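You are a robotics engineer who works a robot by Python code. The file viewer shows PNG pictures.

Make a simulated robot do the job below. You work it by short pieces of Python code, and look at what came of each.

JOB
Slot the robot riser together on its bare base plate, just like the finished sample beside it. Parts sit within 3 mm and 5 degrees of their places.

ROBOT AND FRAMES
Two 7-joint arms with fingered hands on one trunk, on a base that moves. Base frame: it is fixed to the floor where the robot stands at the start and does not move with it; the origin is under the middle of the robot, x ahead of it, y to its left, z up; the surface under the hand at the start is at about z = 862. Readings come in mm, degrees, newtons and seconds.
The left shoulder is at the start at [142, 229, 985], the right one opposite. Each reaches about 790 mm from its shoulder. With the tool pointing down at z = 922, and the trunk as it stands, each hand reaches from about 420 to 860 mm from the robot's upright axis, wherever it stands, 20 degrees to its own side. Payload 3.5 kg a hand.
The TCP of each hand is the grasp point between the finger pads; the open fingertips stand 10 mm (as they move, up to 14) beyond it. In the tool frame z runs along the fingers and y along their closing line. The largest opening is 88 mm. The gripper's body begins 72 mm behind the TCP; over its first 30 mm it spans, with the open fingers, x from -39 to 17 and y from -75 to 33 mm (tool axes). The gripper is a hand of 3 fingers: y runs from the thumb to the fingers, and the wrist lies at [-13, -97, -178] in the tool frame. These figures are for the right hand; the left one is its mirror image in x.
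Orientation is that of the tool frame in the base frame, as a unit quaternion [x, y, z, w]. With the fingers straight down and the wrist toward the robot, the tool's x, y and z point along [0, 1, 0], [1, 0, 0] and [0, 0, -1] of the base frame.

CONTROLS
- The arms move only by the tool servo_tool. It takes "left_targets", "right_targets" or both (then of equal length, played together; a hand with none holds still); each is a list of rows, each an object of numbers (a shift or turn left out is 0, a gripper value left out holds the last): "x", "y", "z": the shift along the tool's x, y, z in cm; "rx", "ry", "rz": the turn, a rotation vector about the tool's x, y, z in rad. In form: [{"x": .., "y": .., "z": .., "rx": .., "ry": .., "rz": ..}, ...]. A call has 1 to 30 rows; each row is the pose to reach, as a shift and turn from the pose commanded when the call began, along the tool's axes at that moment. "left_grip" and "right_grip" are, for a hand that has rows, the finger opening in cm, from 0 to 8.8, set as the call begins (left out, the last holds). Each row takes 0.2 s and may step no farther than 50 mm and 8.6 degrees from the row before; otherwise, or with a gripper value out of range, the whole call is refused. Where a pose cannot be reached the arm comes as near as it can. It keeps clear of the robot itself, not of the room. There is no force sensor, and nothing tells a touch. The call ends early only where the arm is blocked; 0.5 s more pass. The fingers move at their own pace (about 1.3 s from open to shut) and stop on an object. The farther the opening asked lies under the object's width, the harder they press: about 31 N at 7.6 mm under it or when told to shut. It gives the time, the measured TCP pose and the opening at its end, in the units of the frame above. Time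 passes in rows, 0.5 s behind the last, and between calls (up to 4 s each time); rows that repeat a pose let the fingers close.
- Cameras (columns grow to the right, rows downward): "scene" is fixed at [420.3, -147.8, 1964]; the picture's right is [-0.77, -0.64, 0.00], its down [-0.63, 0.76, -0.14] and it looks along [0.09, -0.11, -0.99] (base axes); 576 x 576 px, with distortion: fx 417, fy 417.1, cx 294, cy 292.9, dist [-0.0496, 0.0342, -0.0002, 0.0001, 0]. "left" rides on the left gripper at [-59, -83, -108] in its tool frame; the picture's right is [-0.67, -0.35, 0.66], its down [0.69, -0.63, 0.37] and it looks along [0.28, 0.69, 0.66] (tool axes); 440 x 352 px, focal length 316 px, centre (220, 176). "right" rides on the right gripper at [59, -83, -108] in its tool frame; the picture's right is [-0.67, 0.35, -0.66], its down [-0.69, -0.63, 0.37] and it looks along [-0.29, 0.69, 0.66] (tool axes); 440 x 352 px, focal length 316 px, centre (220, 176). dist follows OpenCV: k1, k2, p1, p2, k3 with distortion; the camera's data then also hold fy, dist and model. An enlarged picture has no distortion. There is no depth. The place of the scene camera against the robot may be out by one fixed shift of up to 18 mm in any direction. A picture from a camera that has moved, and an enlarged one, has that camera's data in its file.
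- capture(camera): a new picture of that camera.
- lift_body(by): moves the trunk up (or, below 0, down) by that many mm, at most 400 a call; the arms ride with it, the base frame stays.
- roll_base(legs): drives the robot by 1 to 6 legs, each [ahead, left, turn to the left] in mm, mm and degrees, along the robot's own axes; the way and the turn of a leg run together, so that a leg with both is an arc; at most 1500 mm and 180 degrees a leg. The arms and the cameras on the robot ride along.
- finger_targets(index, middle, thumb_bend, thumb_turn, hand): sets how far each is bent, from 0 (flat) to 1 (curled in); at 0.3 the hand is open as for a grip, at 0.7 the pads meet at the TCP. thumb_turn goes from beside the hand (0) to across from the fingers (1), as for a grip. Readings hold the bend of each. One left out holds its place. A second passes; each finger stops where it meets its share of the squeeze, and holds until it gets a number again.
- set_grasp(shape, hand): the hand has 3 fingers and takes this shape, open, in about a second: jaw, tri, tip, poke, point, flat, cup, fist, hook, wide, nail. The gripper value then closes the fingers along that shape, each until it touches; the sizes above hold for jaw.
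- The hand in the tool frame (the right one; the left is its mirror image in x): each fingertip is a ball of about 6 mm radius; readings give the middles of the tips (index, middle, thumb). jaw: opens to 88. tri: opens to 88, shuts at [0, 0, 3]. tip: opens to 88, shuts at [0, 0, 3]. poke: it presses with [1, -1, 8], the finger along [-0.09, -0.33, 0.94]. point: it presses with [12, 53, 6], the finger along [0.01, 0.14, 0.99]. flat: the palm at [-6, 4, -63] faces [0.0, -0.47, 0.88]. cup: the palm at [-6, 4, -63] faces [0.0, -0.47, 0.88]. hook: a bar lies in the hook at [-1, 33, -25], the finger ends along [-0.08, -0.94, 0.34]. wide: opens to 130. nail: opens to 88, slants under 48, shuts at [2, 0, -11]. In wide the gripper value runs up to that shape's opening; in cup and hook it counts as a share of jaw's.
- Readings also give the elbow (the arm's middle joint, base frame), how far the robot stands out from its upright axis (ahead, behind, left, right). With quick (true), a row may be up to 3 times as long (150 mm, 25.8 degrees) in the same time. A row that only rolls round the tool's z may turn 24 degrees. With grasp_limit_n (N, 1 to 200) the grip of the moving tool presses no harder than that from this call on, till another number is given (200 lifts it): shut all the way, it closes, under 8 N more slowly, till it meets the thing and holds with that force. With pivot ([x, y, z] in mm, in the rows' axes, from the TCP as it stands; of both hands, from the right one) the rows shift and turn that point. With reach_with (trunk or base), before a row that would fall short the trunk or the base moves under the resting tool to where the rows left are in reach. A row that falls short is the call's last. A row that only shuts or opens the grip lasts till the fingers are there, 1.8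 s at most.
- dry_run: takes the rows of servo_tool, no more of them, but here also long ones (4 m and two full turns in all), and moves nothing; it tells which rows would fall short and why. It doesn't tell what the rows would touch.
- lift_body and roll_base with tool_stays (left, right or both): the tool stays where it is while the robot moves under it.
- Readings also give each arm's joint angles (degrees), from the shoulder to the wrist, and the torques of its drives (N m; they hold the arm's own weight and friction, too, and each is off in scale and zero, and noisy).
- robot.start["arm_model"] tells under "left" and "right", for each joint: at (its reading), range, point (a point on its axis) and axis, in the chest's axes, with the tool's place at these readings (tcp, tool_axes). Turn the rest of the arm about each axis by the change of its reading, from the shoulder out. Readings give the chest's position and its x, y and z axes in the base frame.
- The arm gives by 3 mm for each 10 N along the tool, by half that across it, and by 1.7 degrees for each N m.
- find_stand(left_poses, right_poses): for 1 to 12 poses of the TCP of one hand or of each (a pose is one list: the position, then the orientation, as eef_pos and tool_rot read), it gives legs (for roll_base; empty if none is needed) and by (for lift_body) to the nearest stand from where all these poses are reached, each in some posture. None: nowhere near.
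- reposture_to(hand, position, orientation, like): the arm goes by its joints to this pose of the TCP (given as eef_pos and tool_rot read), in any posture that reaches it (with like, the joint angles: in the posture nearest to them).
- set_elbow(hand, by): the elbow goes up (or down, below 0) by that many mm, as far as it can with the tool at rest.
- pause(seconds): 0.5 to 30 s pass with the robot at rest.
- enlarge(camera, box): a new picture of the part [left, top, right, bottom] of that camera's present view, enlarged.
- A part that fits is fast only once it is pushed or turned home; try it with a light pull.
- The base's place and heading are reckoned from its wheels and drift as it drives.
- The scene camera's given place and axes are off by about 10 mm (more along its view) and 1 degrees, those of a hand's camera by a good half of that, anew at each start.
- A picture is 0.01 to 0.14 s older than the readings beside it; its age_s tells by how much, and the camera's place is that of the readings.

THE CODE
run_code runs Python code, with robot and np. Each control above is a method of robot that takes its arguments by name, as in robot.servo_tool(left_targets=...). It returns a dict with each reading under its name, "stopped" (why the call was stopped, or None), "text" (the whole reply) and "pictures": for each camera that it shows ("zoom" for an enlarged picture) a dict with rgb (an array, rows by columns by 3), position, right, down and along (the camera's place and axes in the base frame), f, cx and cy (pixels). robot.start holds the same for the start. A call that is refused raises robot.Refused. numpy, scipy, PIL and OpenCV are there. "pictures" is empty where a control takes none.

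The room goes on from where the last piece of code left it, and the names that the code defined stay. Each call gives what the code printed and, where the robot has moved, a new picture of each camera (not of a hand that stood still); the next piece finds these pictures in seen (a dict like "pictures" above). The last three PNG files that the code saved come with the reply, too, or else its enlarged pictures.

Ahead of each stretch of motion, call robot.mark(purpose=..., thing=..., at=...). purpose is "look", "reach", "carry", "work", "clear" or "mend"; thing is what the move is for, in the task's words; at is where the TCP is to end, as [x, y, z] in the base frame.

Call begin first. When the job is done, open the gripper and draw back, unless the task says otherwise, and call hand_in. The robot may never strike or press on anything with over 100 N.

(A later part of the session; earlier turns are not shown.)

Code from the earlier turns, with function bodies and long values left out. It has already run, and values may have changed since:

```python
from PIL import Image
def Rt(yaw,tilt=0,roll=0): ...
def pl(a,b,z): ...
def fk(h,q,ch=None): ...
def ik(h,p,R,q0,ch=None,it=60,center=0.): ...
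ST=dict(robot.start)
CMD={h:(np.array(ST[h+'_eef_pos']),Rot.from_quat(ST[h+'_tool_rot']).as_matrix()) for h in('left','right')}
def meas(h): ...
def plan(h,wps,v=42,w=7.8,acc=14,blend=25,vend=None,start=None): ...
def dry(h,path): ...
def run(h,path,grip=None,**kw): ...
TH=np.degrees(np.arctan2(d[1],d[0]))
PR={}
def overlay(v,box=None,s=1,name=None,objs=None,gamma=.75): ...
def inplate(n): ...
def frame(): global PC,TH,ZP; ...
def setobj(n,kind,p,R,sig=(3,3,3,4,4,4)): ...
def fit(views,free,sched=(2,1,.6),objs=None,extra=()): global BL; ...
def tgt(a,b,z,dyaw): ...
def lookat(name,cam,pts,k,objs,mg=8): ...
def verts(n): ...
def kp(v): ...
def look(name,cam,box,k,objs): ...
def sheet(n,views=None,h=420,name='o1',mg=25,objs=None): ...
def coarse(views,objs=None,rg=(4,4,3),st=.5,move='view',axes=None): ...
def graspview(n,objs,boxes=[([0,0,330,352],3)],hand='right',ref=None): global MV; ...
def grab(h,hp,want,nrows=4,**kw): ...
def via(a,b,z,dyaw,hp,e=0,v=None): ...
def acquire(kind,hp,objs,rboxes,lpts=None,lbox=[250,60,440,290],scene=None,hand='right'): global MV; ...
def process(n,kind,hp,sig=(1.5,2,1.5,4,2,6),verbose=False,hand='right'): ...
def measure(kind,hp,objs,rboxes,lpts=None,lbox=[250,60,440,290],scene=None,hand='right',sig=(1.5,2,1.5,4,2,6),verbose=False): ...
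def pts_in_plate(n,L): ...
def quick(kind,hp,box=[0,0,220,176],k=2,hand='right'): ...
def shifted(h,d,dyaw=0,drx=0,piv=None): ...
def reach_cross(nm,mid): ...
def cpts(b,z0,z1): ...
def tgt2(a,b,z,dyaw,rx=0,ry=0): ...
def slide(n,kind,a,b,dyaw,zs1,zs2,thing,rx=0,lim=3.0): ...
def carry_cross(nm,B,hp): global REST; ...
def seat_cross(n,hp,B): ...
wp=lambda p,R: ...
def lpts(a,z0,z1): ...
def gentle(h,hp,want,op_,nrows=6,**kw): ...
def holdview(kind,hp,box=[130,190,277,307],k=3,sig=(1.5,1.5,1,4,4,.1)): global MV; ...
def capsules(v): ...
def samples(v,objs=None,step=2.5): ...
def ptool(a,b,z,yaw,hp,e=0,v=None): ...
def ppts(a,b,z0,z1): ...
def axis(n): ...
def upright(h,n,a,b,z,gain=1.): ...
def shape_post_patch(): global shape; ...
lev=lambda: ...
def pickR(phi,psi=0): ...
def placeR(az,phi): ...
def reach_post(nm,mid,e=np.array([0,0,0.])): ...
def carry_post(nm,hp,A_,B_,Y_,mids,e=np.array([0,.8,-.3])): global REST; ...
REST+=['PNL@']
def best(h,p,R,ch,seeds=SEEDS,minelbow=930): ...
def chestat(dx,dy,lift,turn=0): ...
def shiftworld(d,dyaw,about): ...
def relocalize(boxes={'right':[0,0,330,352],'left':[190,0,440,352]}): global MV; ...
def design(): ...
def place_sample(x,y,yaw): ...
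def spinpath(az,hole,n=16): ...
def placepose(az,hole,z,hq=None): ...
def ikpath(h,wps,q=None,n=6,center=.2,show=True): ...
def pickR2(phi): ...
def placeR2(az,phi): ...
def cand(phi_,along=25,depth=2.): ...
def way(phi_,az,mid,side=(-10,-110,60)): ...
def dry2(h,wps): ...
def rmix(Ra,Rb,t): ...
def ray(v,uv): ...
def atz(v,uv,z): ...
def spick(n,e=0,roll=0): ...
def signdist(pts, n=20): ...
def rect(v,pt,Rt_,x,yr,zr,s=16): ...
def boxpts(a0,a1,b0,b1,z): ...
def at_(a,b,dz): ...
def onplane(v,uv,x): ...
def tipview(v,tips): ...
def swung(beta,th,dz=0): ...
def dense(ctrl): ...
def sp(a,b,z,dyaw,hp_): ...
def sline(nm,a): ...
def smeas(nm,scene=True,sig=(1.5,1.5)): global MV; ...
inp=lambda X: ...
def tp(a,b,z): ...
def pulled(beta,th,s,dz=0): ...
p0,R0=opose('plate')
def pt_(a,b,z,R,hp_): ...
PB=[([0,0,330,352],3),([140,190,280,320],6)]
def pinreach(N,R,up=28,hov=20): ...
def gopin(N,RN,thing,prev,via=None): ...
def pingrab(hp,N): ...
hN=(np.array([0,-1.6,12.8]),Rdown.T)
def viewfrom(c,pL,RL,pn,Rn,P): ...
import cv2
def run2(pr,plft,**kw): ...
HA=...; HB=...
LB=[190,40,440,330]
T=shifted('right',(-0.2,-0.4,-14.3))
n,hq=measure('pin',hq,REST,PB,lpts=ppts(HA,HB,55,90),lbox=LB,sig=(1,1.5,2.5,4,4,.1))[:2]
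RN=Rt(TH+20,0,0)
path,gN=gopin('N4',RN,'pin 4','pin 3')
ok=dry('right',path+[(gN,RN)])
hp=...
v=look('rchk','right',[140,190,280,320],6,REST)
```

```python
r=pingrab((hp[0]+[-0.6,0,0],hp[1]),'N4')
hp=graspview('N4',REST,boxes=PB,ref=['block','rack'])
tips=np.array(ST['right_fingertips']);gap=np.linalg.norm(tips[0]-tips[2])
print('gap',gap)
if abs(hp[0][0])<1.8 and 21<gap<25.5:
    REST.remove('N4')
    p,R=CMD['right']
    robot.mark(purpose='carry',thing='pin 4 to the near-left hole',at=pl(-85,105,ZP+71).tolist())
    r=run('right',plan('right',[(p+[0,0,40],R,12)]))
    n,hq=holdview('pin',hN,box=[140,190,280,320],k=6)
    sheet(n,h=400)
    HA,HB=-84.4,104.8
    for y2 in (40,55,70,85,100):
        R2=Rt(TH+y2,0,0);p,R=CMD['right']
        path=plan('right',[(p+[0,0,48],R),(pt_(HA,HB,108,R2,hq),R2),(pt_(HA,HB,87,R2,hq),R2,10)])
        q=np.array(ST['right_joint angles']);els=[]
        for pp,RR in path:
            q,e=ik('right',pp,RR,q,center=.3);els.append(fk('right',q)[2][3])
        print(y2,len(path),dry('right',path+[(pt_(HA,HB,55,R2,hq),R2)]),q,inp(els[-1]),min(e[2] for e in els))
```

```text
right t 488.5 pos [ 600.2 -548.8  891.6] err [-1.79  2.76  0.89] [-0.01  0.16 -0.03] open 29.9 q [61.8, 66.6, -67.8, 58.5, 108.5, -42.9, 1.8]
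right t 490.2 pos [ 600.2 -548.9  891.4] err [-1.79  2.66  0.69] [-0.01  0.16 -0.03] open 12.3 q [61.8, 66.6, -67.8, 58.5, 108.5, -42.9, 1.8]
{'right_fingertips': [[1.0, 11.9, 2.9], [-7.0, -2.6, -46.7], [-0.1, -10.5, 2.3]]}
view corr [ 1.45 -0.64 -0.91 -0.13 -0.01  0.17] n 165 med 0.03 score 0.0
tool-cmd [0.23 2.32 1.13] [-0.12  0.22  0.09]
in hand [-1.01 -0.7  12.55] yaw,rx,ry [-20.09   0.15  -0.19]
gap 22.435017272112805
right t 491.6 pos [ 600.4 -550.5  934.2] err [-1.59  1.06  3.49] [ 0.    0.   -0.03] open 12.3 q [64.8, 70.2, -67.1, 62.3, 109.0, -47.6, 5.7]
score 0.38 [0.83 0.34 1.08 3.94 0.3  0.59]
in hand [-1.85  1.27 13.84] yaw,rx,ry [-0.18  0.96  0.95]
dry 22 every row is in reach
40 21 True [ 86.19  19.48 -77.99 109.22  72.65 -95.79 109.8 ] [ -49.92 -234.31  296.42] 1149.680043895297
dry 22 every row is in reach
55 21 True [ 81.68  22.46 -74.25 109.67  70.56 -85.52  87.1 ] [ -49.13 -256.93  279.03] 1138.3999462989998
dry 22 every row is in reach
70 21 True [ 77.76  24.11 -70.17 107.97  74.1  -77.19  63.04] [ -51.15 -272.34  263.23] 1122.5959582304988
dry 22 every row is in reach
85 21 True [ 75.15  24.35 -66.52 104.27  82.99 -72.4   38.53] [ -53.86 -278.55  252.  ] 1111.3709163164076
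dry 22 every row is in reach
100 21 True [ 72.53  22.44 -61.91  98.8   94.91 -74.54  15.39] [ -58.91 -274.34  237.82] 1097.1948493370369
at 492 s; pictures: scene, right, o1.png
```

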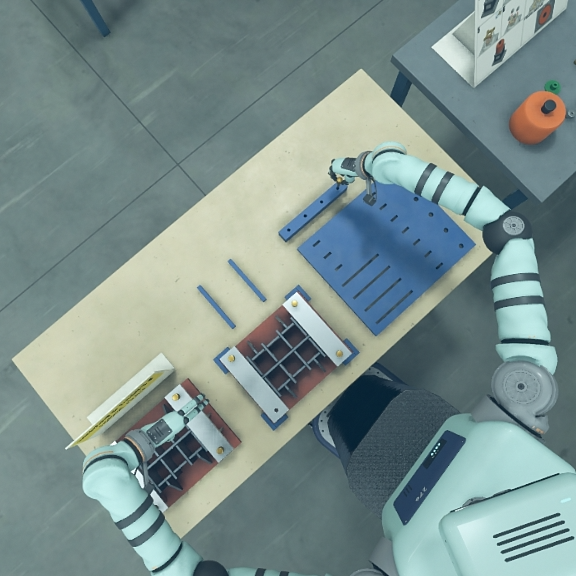

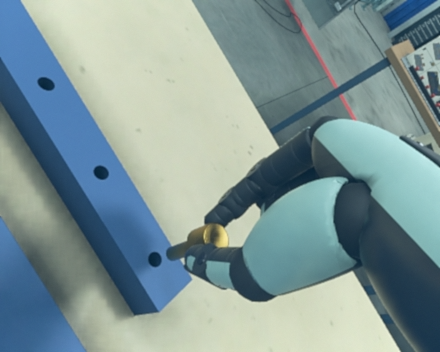

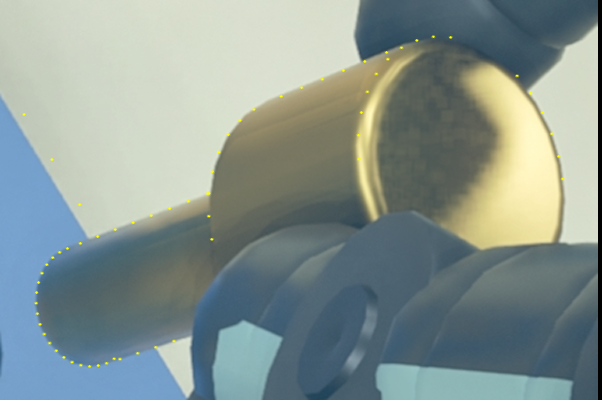

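```python
hq=(hq[0]+np.array([0.35,-0.4,-0.7]),hq[1])
R2=Rt(TH+58,0,0);p,R=CMD['right']
path=plan('right',[(p+[0,0,48],R),(pt_(HA,HB,108,R2,hq),R2),(pt_(HA,HB,88,R2,hq),R2,10)])
r=run('right',path)
LB=[220,0,440,300]
n,hq=measure('pin',hq,REST,PB,lpts=ppts(HA,HB,55,108),lbox=LB,sig=(1.2,1.5,1.2,3,3,.1))[:2]
print(pts_in_plate(n,[(0,0,-24.3),(0,0,0)]))
sheet(n,h=400,name='o2')
```

```text
right t 497.0 pos [355.4  13.4 960.2] err [ 0.82  0.87 -0.28] [-0.25 -0.03  0.2 ] open 11.0 q [87.4, 24.4, -79.3, 109.6, 71.1, -77.5, 85.2]
H214 in plate [-82.03 106.81  88.3   56.71   0.93   1.21] sd [0.14 0.15 0.16 3.87 0.19 0.28] score 0.29 0.6 [0.79, 0.93, 0.88] tool-cmd [ 2.83  1.62 -0.06]
in hand [-1.36  0.81 12.78] yaw,rx,ry [-1.48  1.07  0.91]
[[-82.64 106.6   64.  ]
 [-82.03 106.81  88.3 ]]
at 497 s; pictures: scene, right, o2.png
```

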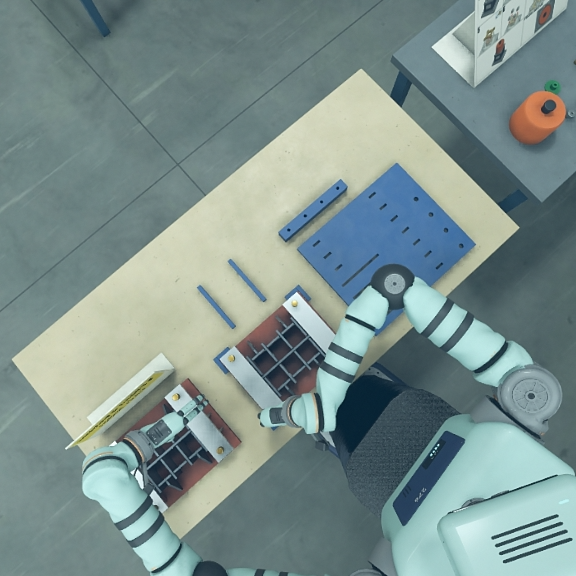

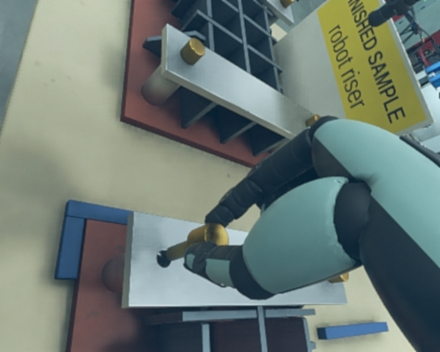

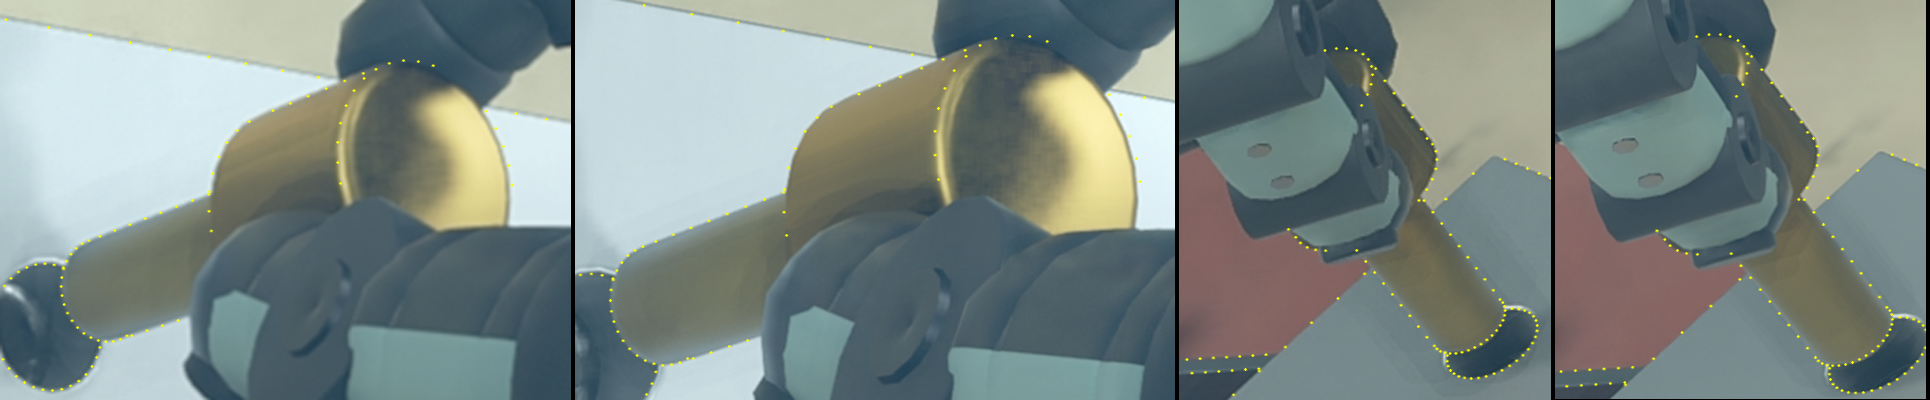

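View /workdir/runs/start0/o2.png

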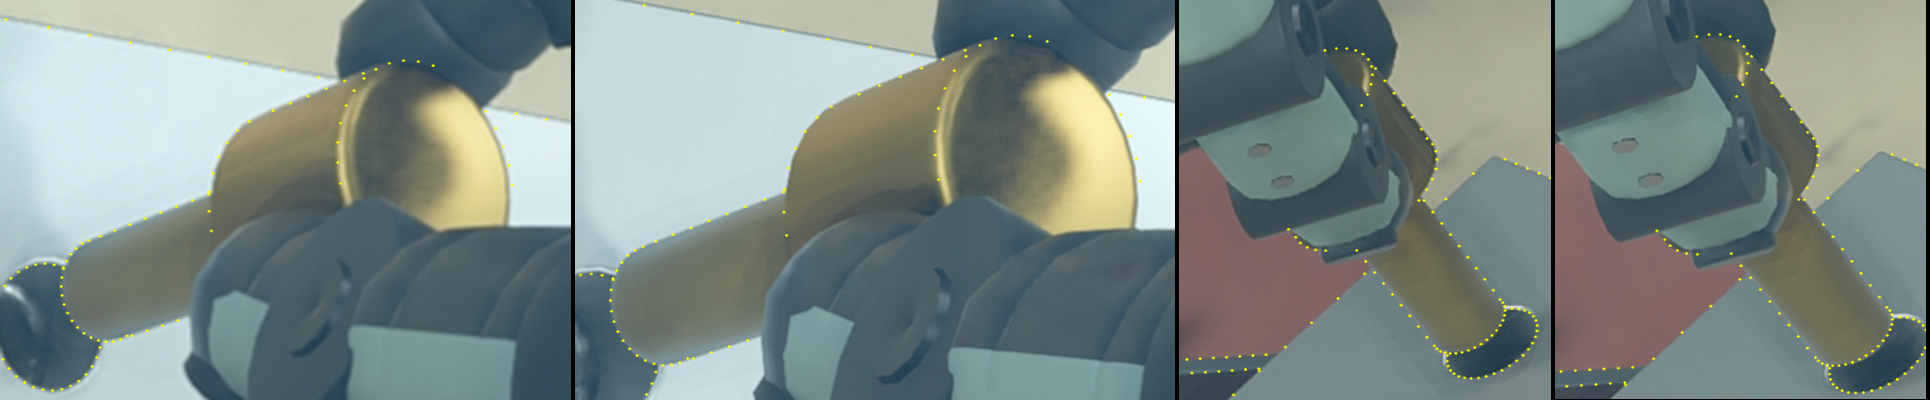

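```python
T=upright('right',n,HA,HB,83.4,0.8)
print(inp(T[0])-inp(CMD['right'][0]))
r=run('right',plan('right',[(T[0],T[1],4)]))
n,hq=measure('pin',hq,REST,PB,lpts=ppts(HA,HB,55,104),lbox=LB,sig=(1,1.2,1.2,3,3,.1))[:2]
print(pts_in_plate(n,[(0,0,-24.3),(0,0,0)]))
sheet(n,h=400,name='o1')
```

```text
[-2.22 -1.72 -5.02]
right t 497.9 pos [353.2  12.2 954.6] err [ 1.09  1.   -0.86] [-0.43  0.1   0.09] open 9.4 q [86.7, 24.2, -80.1, 111.2, 68.5, -78.6, 87.2]
H215 in plate [-85.43 104.    83.14  57.31  -1.24   1.13] sd [0.14 0.15 0.16 3.87 0.2  0.32] score 0.28 0.6 [0.78, 0.97, 0.67] tool-cmd [ 0.96  1.17 -0.16]
in hand [-1.8   0.61 12.86] yaw,rx,ry [-0.97 -0.03  1.86]
[[-85.24 103.32  58.86]
 [-85.43 104.    83.14]]
at 498 s; pictures: scene, right, o1.png
```

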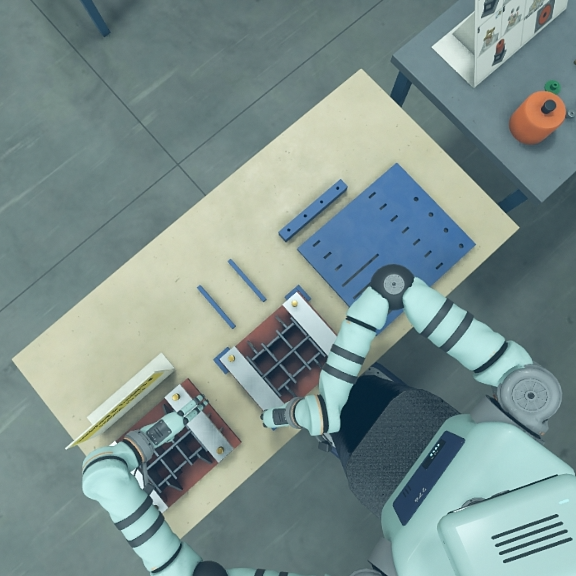

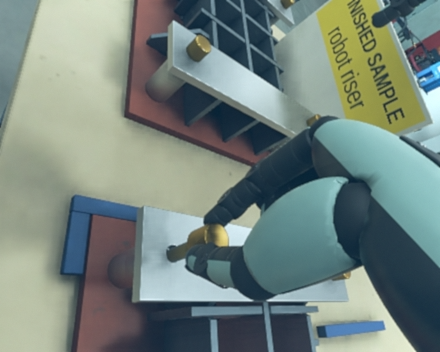

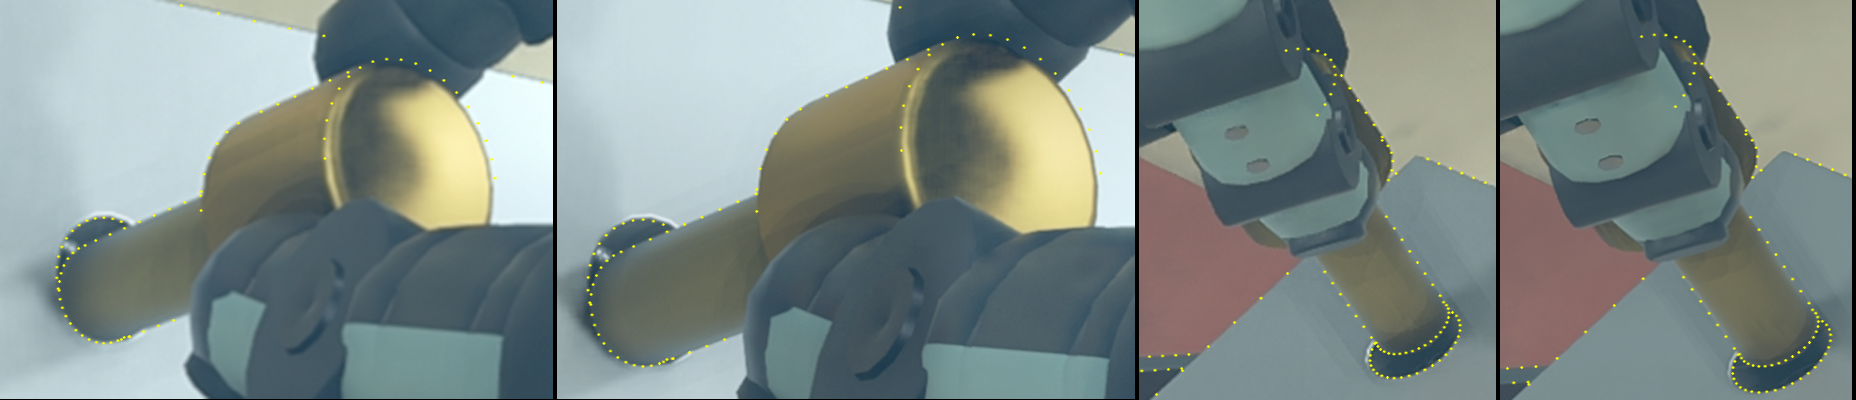

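```python
T=shifted('right',(0.8,1.3,0.2))
r=run('right',[T])
n,hq=measure('pin',hq,REST,PB,lpts=ppts(HA,HB,55,104),lbox=LB,sig=(1,1.2,1.2,3,3,.1))[:2]
print(pts_in_plate(n,[(0,0,-24.3),(0,0,0)]))
sheet(n,h=400,name='o3')
```

```text
right t 498.6 pos [353.8  11.7 953.6] err [ 0.69 -0.65 -2.05] [-0.49  0.25 -0.06] open 9.4 q [86.7, 24.0, -80.1, 110.7, 68.5, -78.5, 87.0]
H216 in plate [-84.72 105.24  82.15  58.18  -0.15   1.65] sd [0.14 0.15 0.16 3.75 0.22 0.31] score 0.23 0.59 [0.8, 0.97, 0.6] tool-cmd [ 1.05  1.14 -1.14]
in hand [-1.67  0.47 13.07] yaw,rx,ry [-0.17  1.07  2.31]
[[-85.03 104.61  57.86]
 [-84.72 105.24  82.15]]
at 499 s; pictures: scene, o3.png
```

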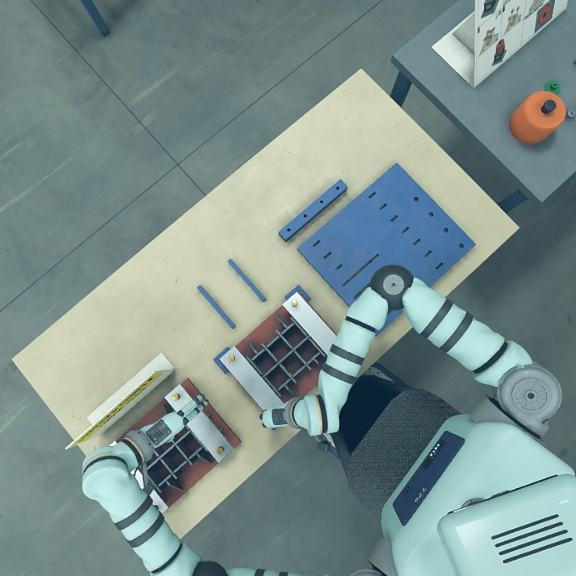

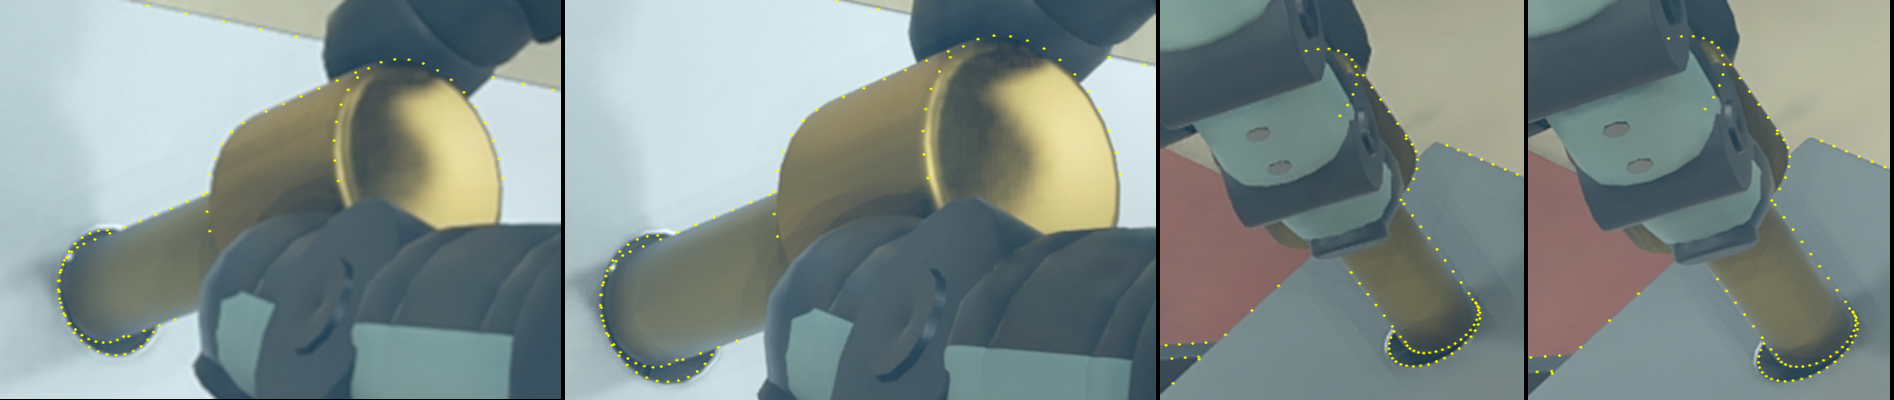

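```python
T=shifted('right',(0.6,0.1,-14.5))
T1=shifted('right',(0.6,0.1,-2))
r=run('right',plan('right',[(T1[0],T1[1],3),(T[0],T[1],4)],blend=1))
n,hq=measure('pin',hq,REST,PB,lpts=ppts(HA,HB,55,100),lbox=LB,sig=(1,1.5,2.5,4,4,.1))[:2]
print(pts_in_plate(n,[(0,0,-24.3),(0,0,0)]))
sheet(n,h=400,name='o1')
```

```text
right t 499.7 pos [354.9  12.6 940.4] err [ 1.18  0.25 -0.75] [-0.18 -0.23 -0.06] open 10.1 q [84.9, 23.4, -81.1, 110.0, 65.7, -77.7, 86.9]
H217 in plate [-84.25 105.24  68.08  58.54  -0.22   1.94] sd [0.18 0.17 0.19 3.88 0.52 0.92] score 0.28 0.61 [0.75, 1.0, 0.94, 0.78] tool-cmd [ 1.03  1.2  -0.69]
in hand [-1.62  0.23 13.09] yaw,rx,ry [0.37 1.16 2.88]
[[-84.6  104.49  43.79]
 [-84.25 105.24  68.08]]
at 500 s; pictures: scene, right, o1.png
```

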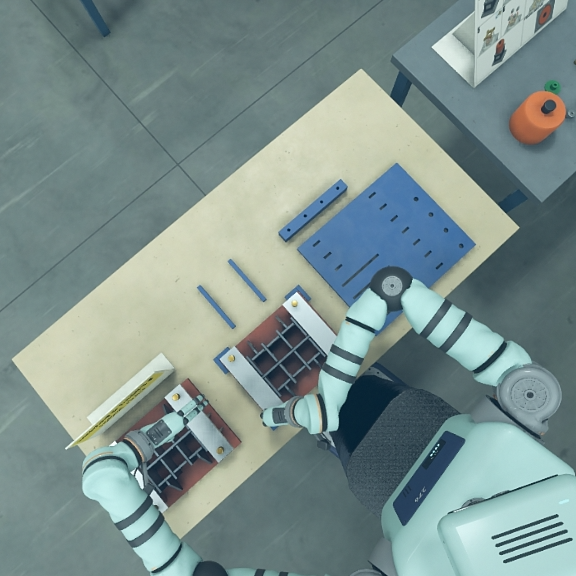

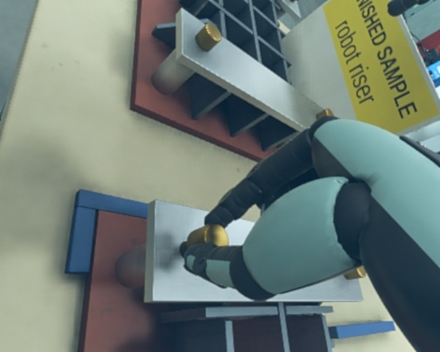

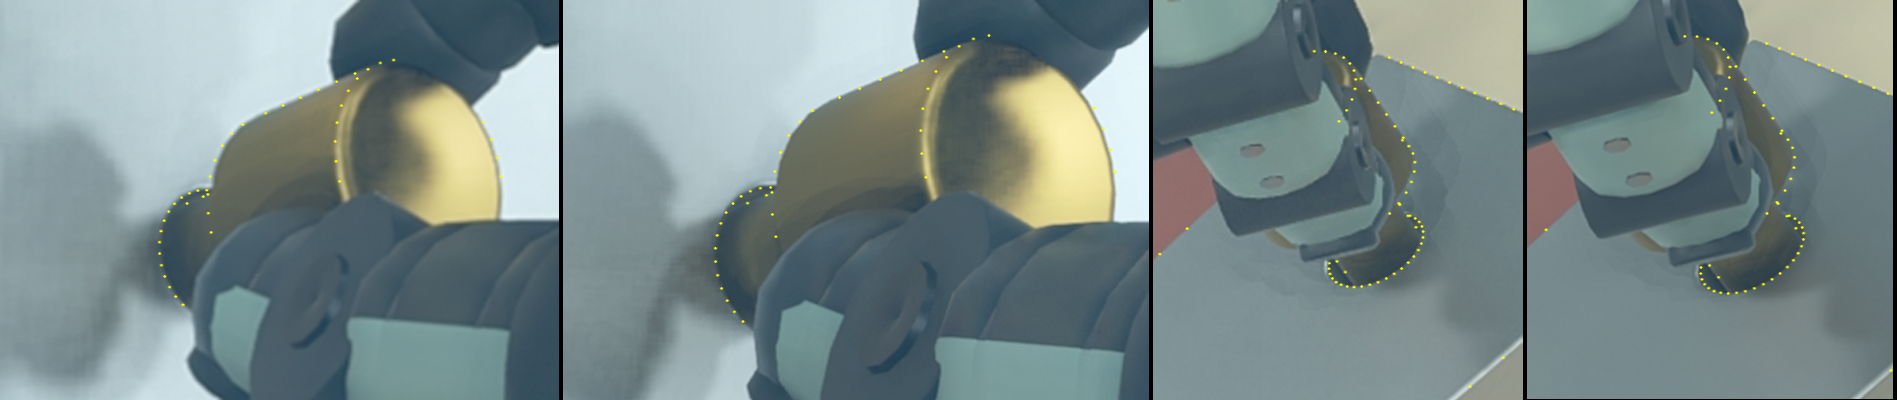

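View /workdir/runs/start0/o1.png

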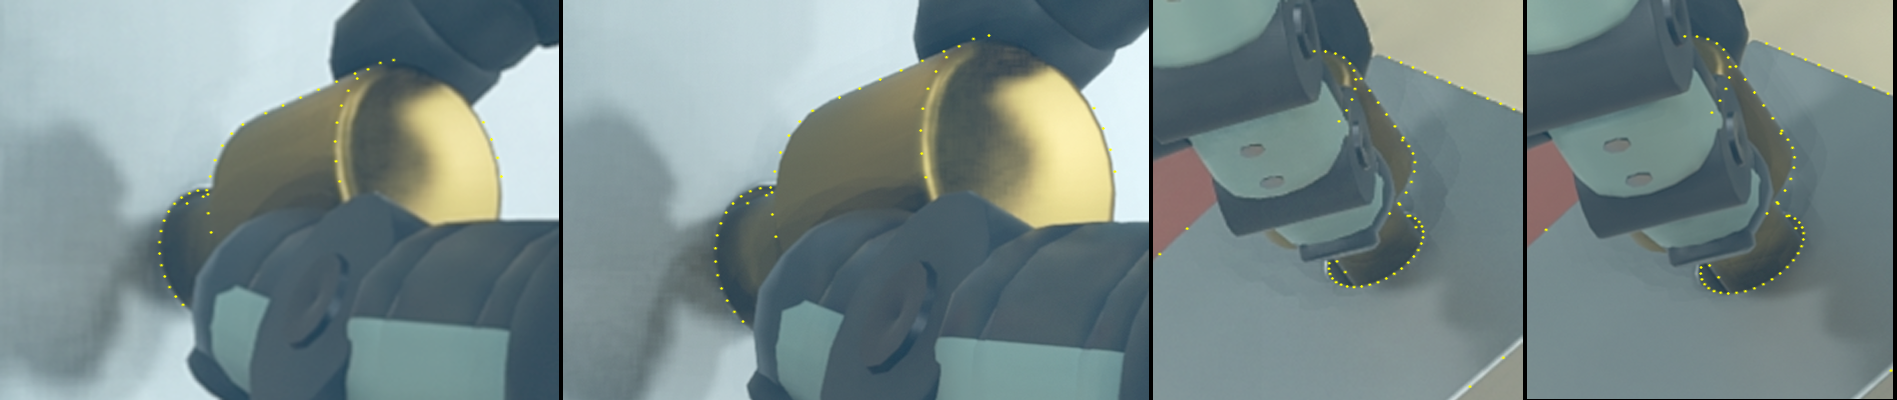

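```python
T=shifted('right',(-0.3,-0.5,-13.3))
robot.mark(purpose='work',thing='press pin 4 home',at=T[0].tolist())
r=run('right',plan('right',[(T[0],T[1],4)]))
n,hq=measure('pin',hq,REST,PB,lpts=ppts(HA,HB,55,90),lbox=LB,sig=(1,1.5,2.5,4,4,.1))[:2]
print(pts_in_plate(n,[(0,0,-24.3),(0,0,0)]))
sheet(n,h=400,name='o3')
```

```text
right t 501.0 pos [354.1  11.6 928.1] err [ 0.76 -0.3   0.25] [-0.18 -0.23  0.05] open 10.5 q [83.4, 22.9, -81.9, 109.3, 63.6, -77.0, 86.7]
H218 in plate [-84.95 105.15  57.63  58.12   0.2    1.03] sd [0.2  0.22 0.19 3.88 0.67 1.36] score 0.22 0.61 [0.8, 1.0, 0.96, 0.6] tool-cmd [0.48 1.98 0.76]
in hand [-2.04  0.13 11.71] yaw,rx,ry [-0.14  1.54  2.09]
[[-85.25 104.82  33.33]
 [-84.95 105.15  57.63]]
at 501 s; pictures: scene, right, o3.png
```

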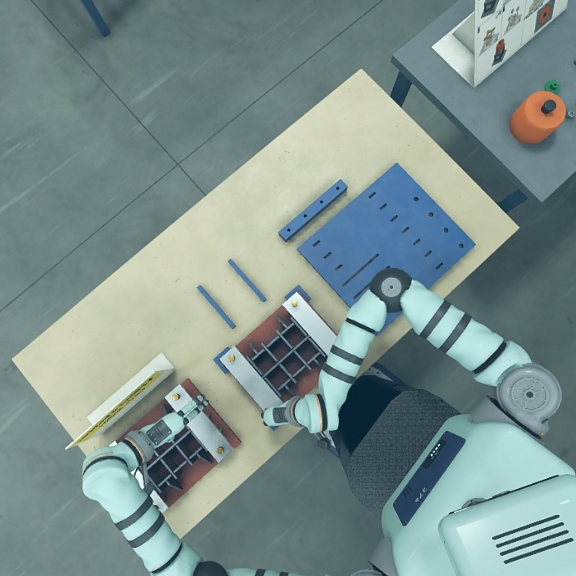

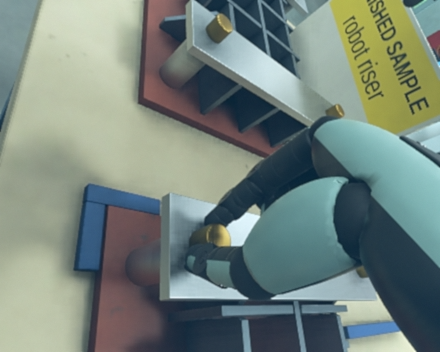

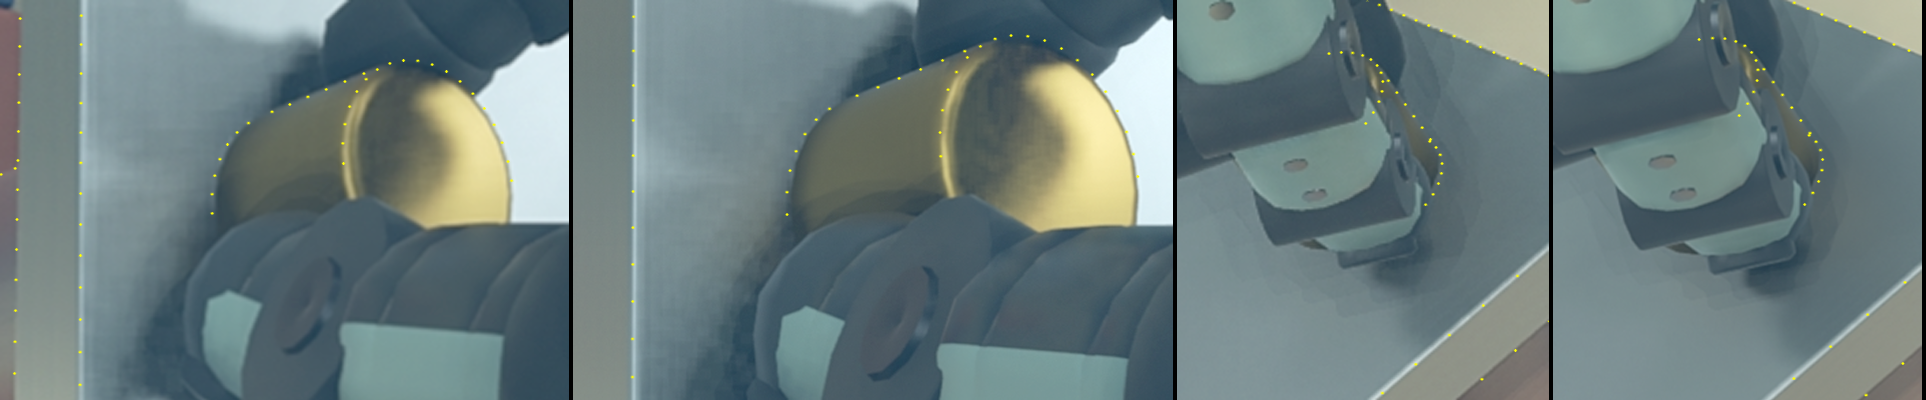

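View /workdir/runs/start0/o3.png

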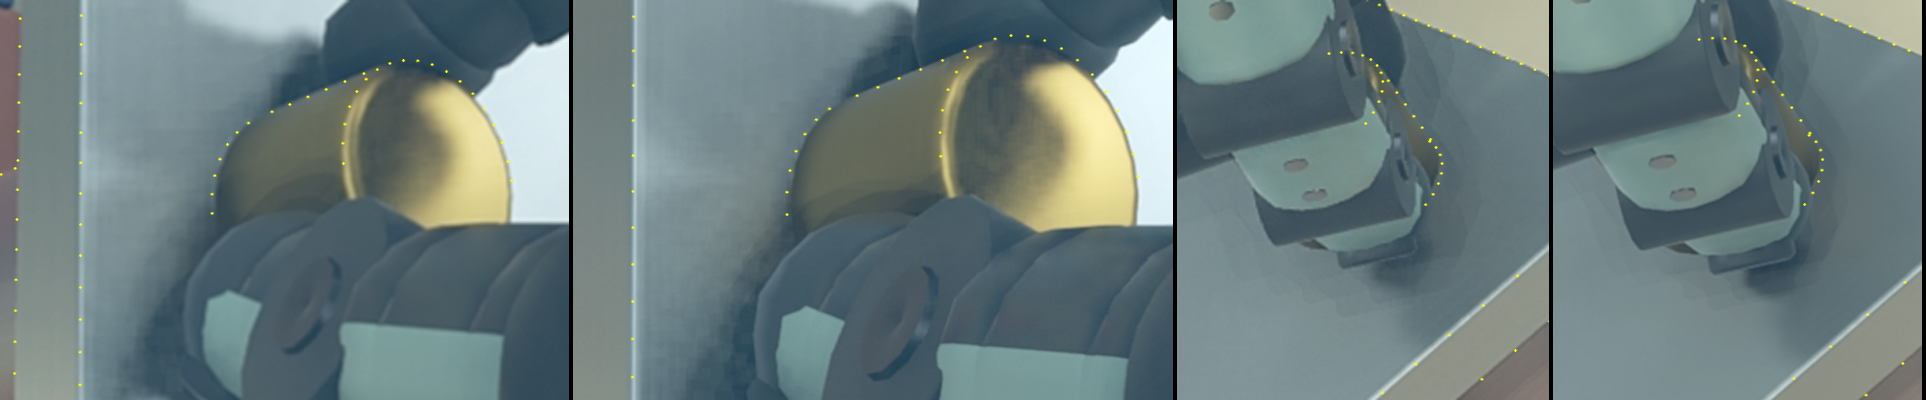

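```python
setobj('NNL@','pin',tgt(-84.8,104.9,57.7,0)[0],R0,sig=(1,1,1,.1,2,2));REST.append('NNL@')
c=robot.capture(camera='right')['pictures']['right']
im=cv2.resize(np.ascontiguousarray(c['rgb']),None,fx=2,fy=2)
pR,RR_=meas('right')
cands=[(pl(60,-190,1080),Rt(TH+58,0),(255,0,0)),(pl(110,-150,1080),Rt(TH+58,0),(0,255,0)),(pl(110,-200,1080),Rt(TH+75,0),(0,0,255)),(pl(60,-250,1060),Rt(TH+58,0),(255,0,255))]
for pn,Rn,col in cands:
    for z,A,B in((0,110,140),(58,105,130)):
        uv=viewfrom(c,pR,RR_,pn,Rn,[pl(A,B,ZP+z),pl(-A,B,ZP+z),pl(-A,-B,ZP+z),pl(A,-B,ZP+z)])
        cv2.polylines(im,[(uv*2).astype(np.int32)],True,col,1+(z>0))
    print(dry2('right',[(CMD['right'][0]+[0,0,45],CMD['right'][1]),(pn,Rn)]))
Image.fromarray(im).save('o1.png')
```

```text
every row is in reach
every row is in reach
every row is in reach
every row is in reach
at 501 s; pictures: scene, o1.png
```

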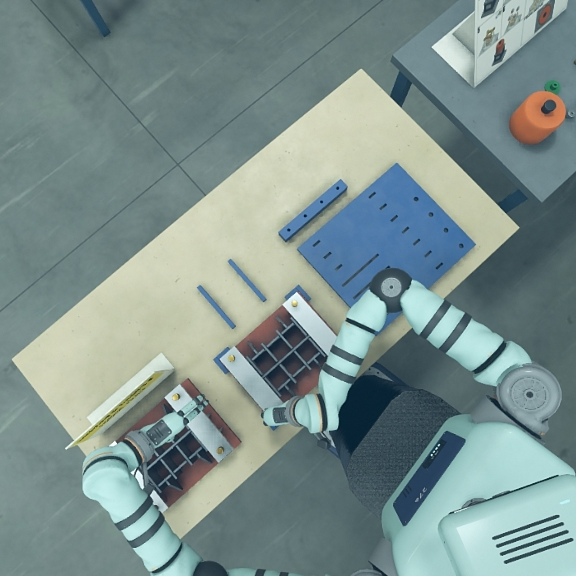

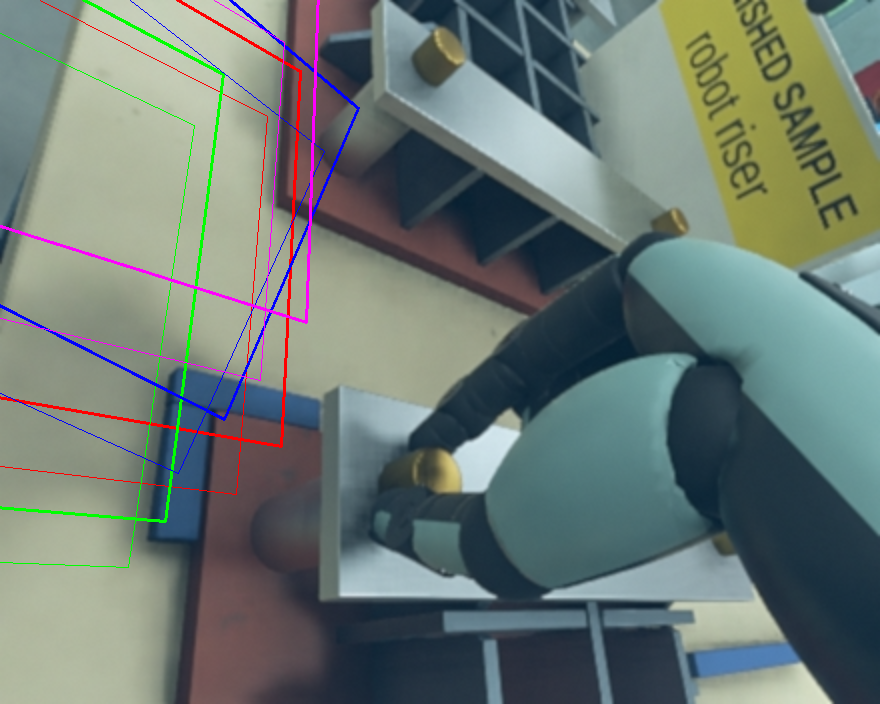

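```python
im=cv2.resize(np.ascontiguousarray(c['rgb']),None,fx=2,fy=2)
cands=[(pl(-40,-150,1100),Rt(TH+65,0),(255,0,0)),(pl(-20,-170,1120),Rt(TH+80,0),(0,255,0)),(pl(-20,-200,1100),Rt(TH+85,0),(0,0,255)),(pl(-60,-170,1130),Rt(TH+60,0),(255,0,255))]
for pn,Rn,col in cands:
    for z,A,B in((0,110,140),(58,105,130)):
        uv=viewfrom(c,pR,RR_,pn,Rn,[pl(A,B,ZP+z),pl(-A,B,ZP+z),pl(-A,-B,ZP+z),pl(A,-B,ZP+z)])
        cv2.polylines(im,[(uv*2).astype(np.int32)],True,col,1+(z>0))
    print(dry2('right',[(CMD['right'][0]+[0,0,45],CMD['right'][1]),(pn,Rn)]))
Image.fromarray(im).save('o2.png')
```

```text
every row is in reach
every row is in reach
every row is in reach
every row is in reach
at 501 s; pictures: scene, o2.png
```

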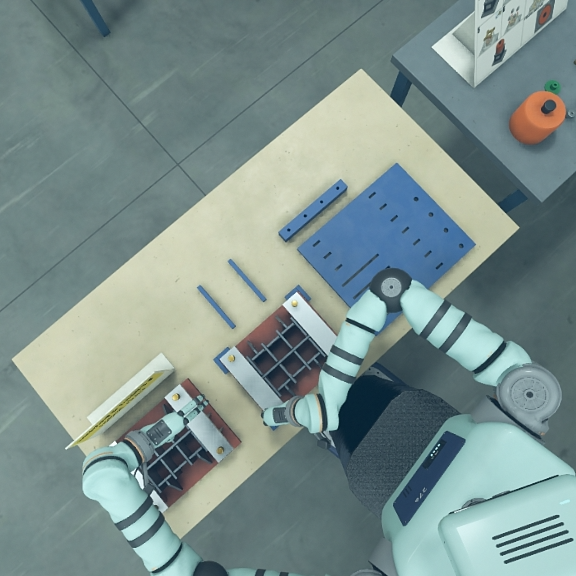

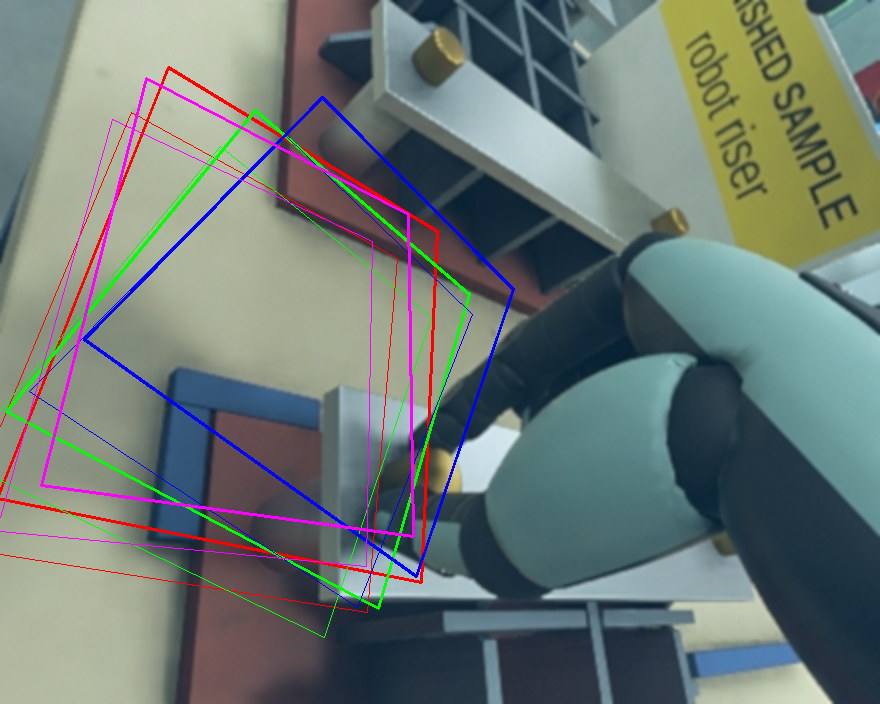

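```python
p,Rc=CMD['right'];p1=p+[0,0,2.0];PE=(pl(-40,-200,1100),Rt(TH+70,0))
path=plan('right',[(p1+[0,0,60],Rc,25),PE],start=(p1,Rc))
if dry('right',path):
    robot.mark(purpose='clear',thing='pin 4 and the finished riser',at=PE[0].tolist())
    r=run('right',[(p1,Rc)]*3,grip=2.7)
    r=run('right',path,grip=8.8)
```

```text
dry 13 every row is in reach
right t 502.0 pos [353.7  11.4 927.9] err [ 0.36 -0.5  -1.95] [-0.18 -0.23 -0.06] open 24.9 q [83.4, 22.9, -81.9, 109.5, 63.7, -77.2, 86.9]
right t 505.7 pos [ 347.6 -292.  1099.3] err [-2.58  3.77 -0.7 ] [-0.2  -0.3  -0.24] open 80.9 q [78.8, 93.5, -57.7, 133.5, 123.1, -61.5, 17.0]
at 506 s; pictures: scene, right
```

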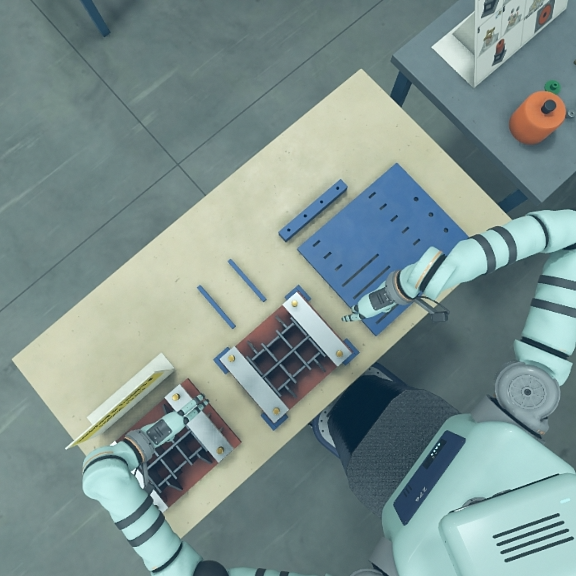

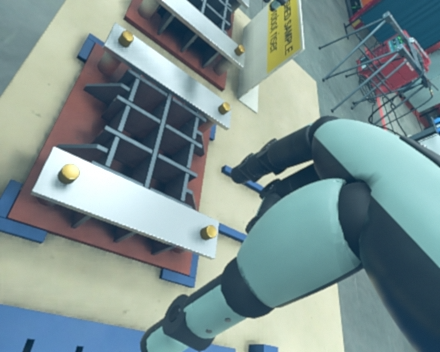

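```python
parts=[x for x in REST if x.endswith('@')]
before={x:inplate(x) for x in parts}
rv=look('rF','right',[0,10,250,300],5,REST)
lv=look('lF','left',[200,30,440,320],5,REST)
sv=lookat('sF','scene',verts('plate'),6,REST,mg=12)
ref=['plate']+parts
for v in (rv,lv):
    coarse([v],ref,(4,4,4));fit([v],kp(v),(1.5,.8,.4),objs=ref)
    print(v['name'],np.array([PR[k] for k in kp(v)]),'n',sum(len(b['r']) for _,m,b in BL),'med',np.median(np.concatenate([abs(b['r']) for _,m,b in BL])).round(2))
Image.fromarray(overlay(rv)).save('o1.png');Image.fromarray(overlay(lv)).save('o2.png');Image.fromarray(overlay(sv)).save('o3.png')
for x in parts: print(x,before[x])
```

```text
rF [ 0.61 -0.52  0.41 -0.22  0.08  0.06] n 1967 med 0.1
lF [ 1.11  0.16  0.52 -0.01 -0.08  0.06] n 1688 med 0.06
GFR@ [ 73.09 -49.28  -0.13  91.26  -0.1   -0.21]
GNR@ [-72.66 -49.93   0.01 -89.23  -0.02  -0.03]
GNL@ [-72.68  50.19   0.   -91.37  -0.    -0.06]
LN@ [-49.75  -0.07  -0.02   0.07  -0.     0.07]
GFL@ [72.53 50.38  0.01 90.06  0.02 -0.09]
LF@ [50.29 -0.25  0.01  0.07  0.01  0.03]
X1@ [  0.15 -74.64  -0.01  89.88  -0.     0.15]
X2@ [  0.07 -25.11   0.    89.82  -0.     0.09]
X3@ [-0.02 24.35 -0.01 89.87 -0.    0.16]
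X4@ [-0.07 74.94 -0.   89.86 -0.01 -0.  ]
LM@ [-0.2  -0.28 -0.    0.07 -0.   -0.06]
PFR@ [  84.85 -105.38   -0.     -0.01    0.     -0.  ]
PFL@ [ 85.16 105.26   0.    -0.01   0.    -0.  ]
PNL@ [-84.73 104.64   0.    -0.01   0.    -0.  ]
PNR@ [ -84.46 -104.61   -0.01   -0.13    0.01   -0.  ]
SR@ [   0.   -105.21   50.24   90.06    0.02    0.03]
SL@ [  0.99 104.69  50.18  89.99   0.02   0.19]
NFR@ [  84.93 -105.29   57.77   -0.     -0.01    0.07]
NNR@ [ -84.31 -105.05   57.43   -0.     -0.53    0.19]
NFL@ [ 85.73 104.76  58.01  -0.    -0.04  -0.06]
NNL@ [-84.8 104.9  57.7   0.    0.    0. ]
at 521 s; pictures: o1.png, o2.png, o3.png
```

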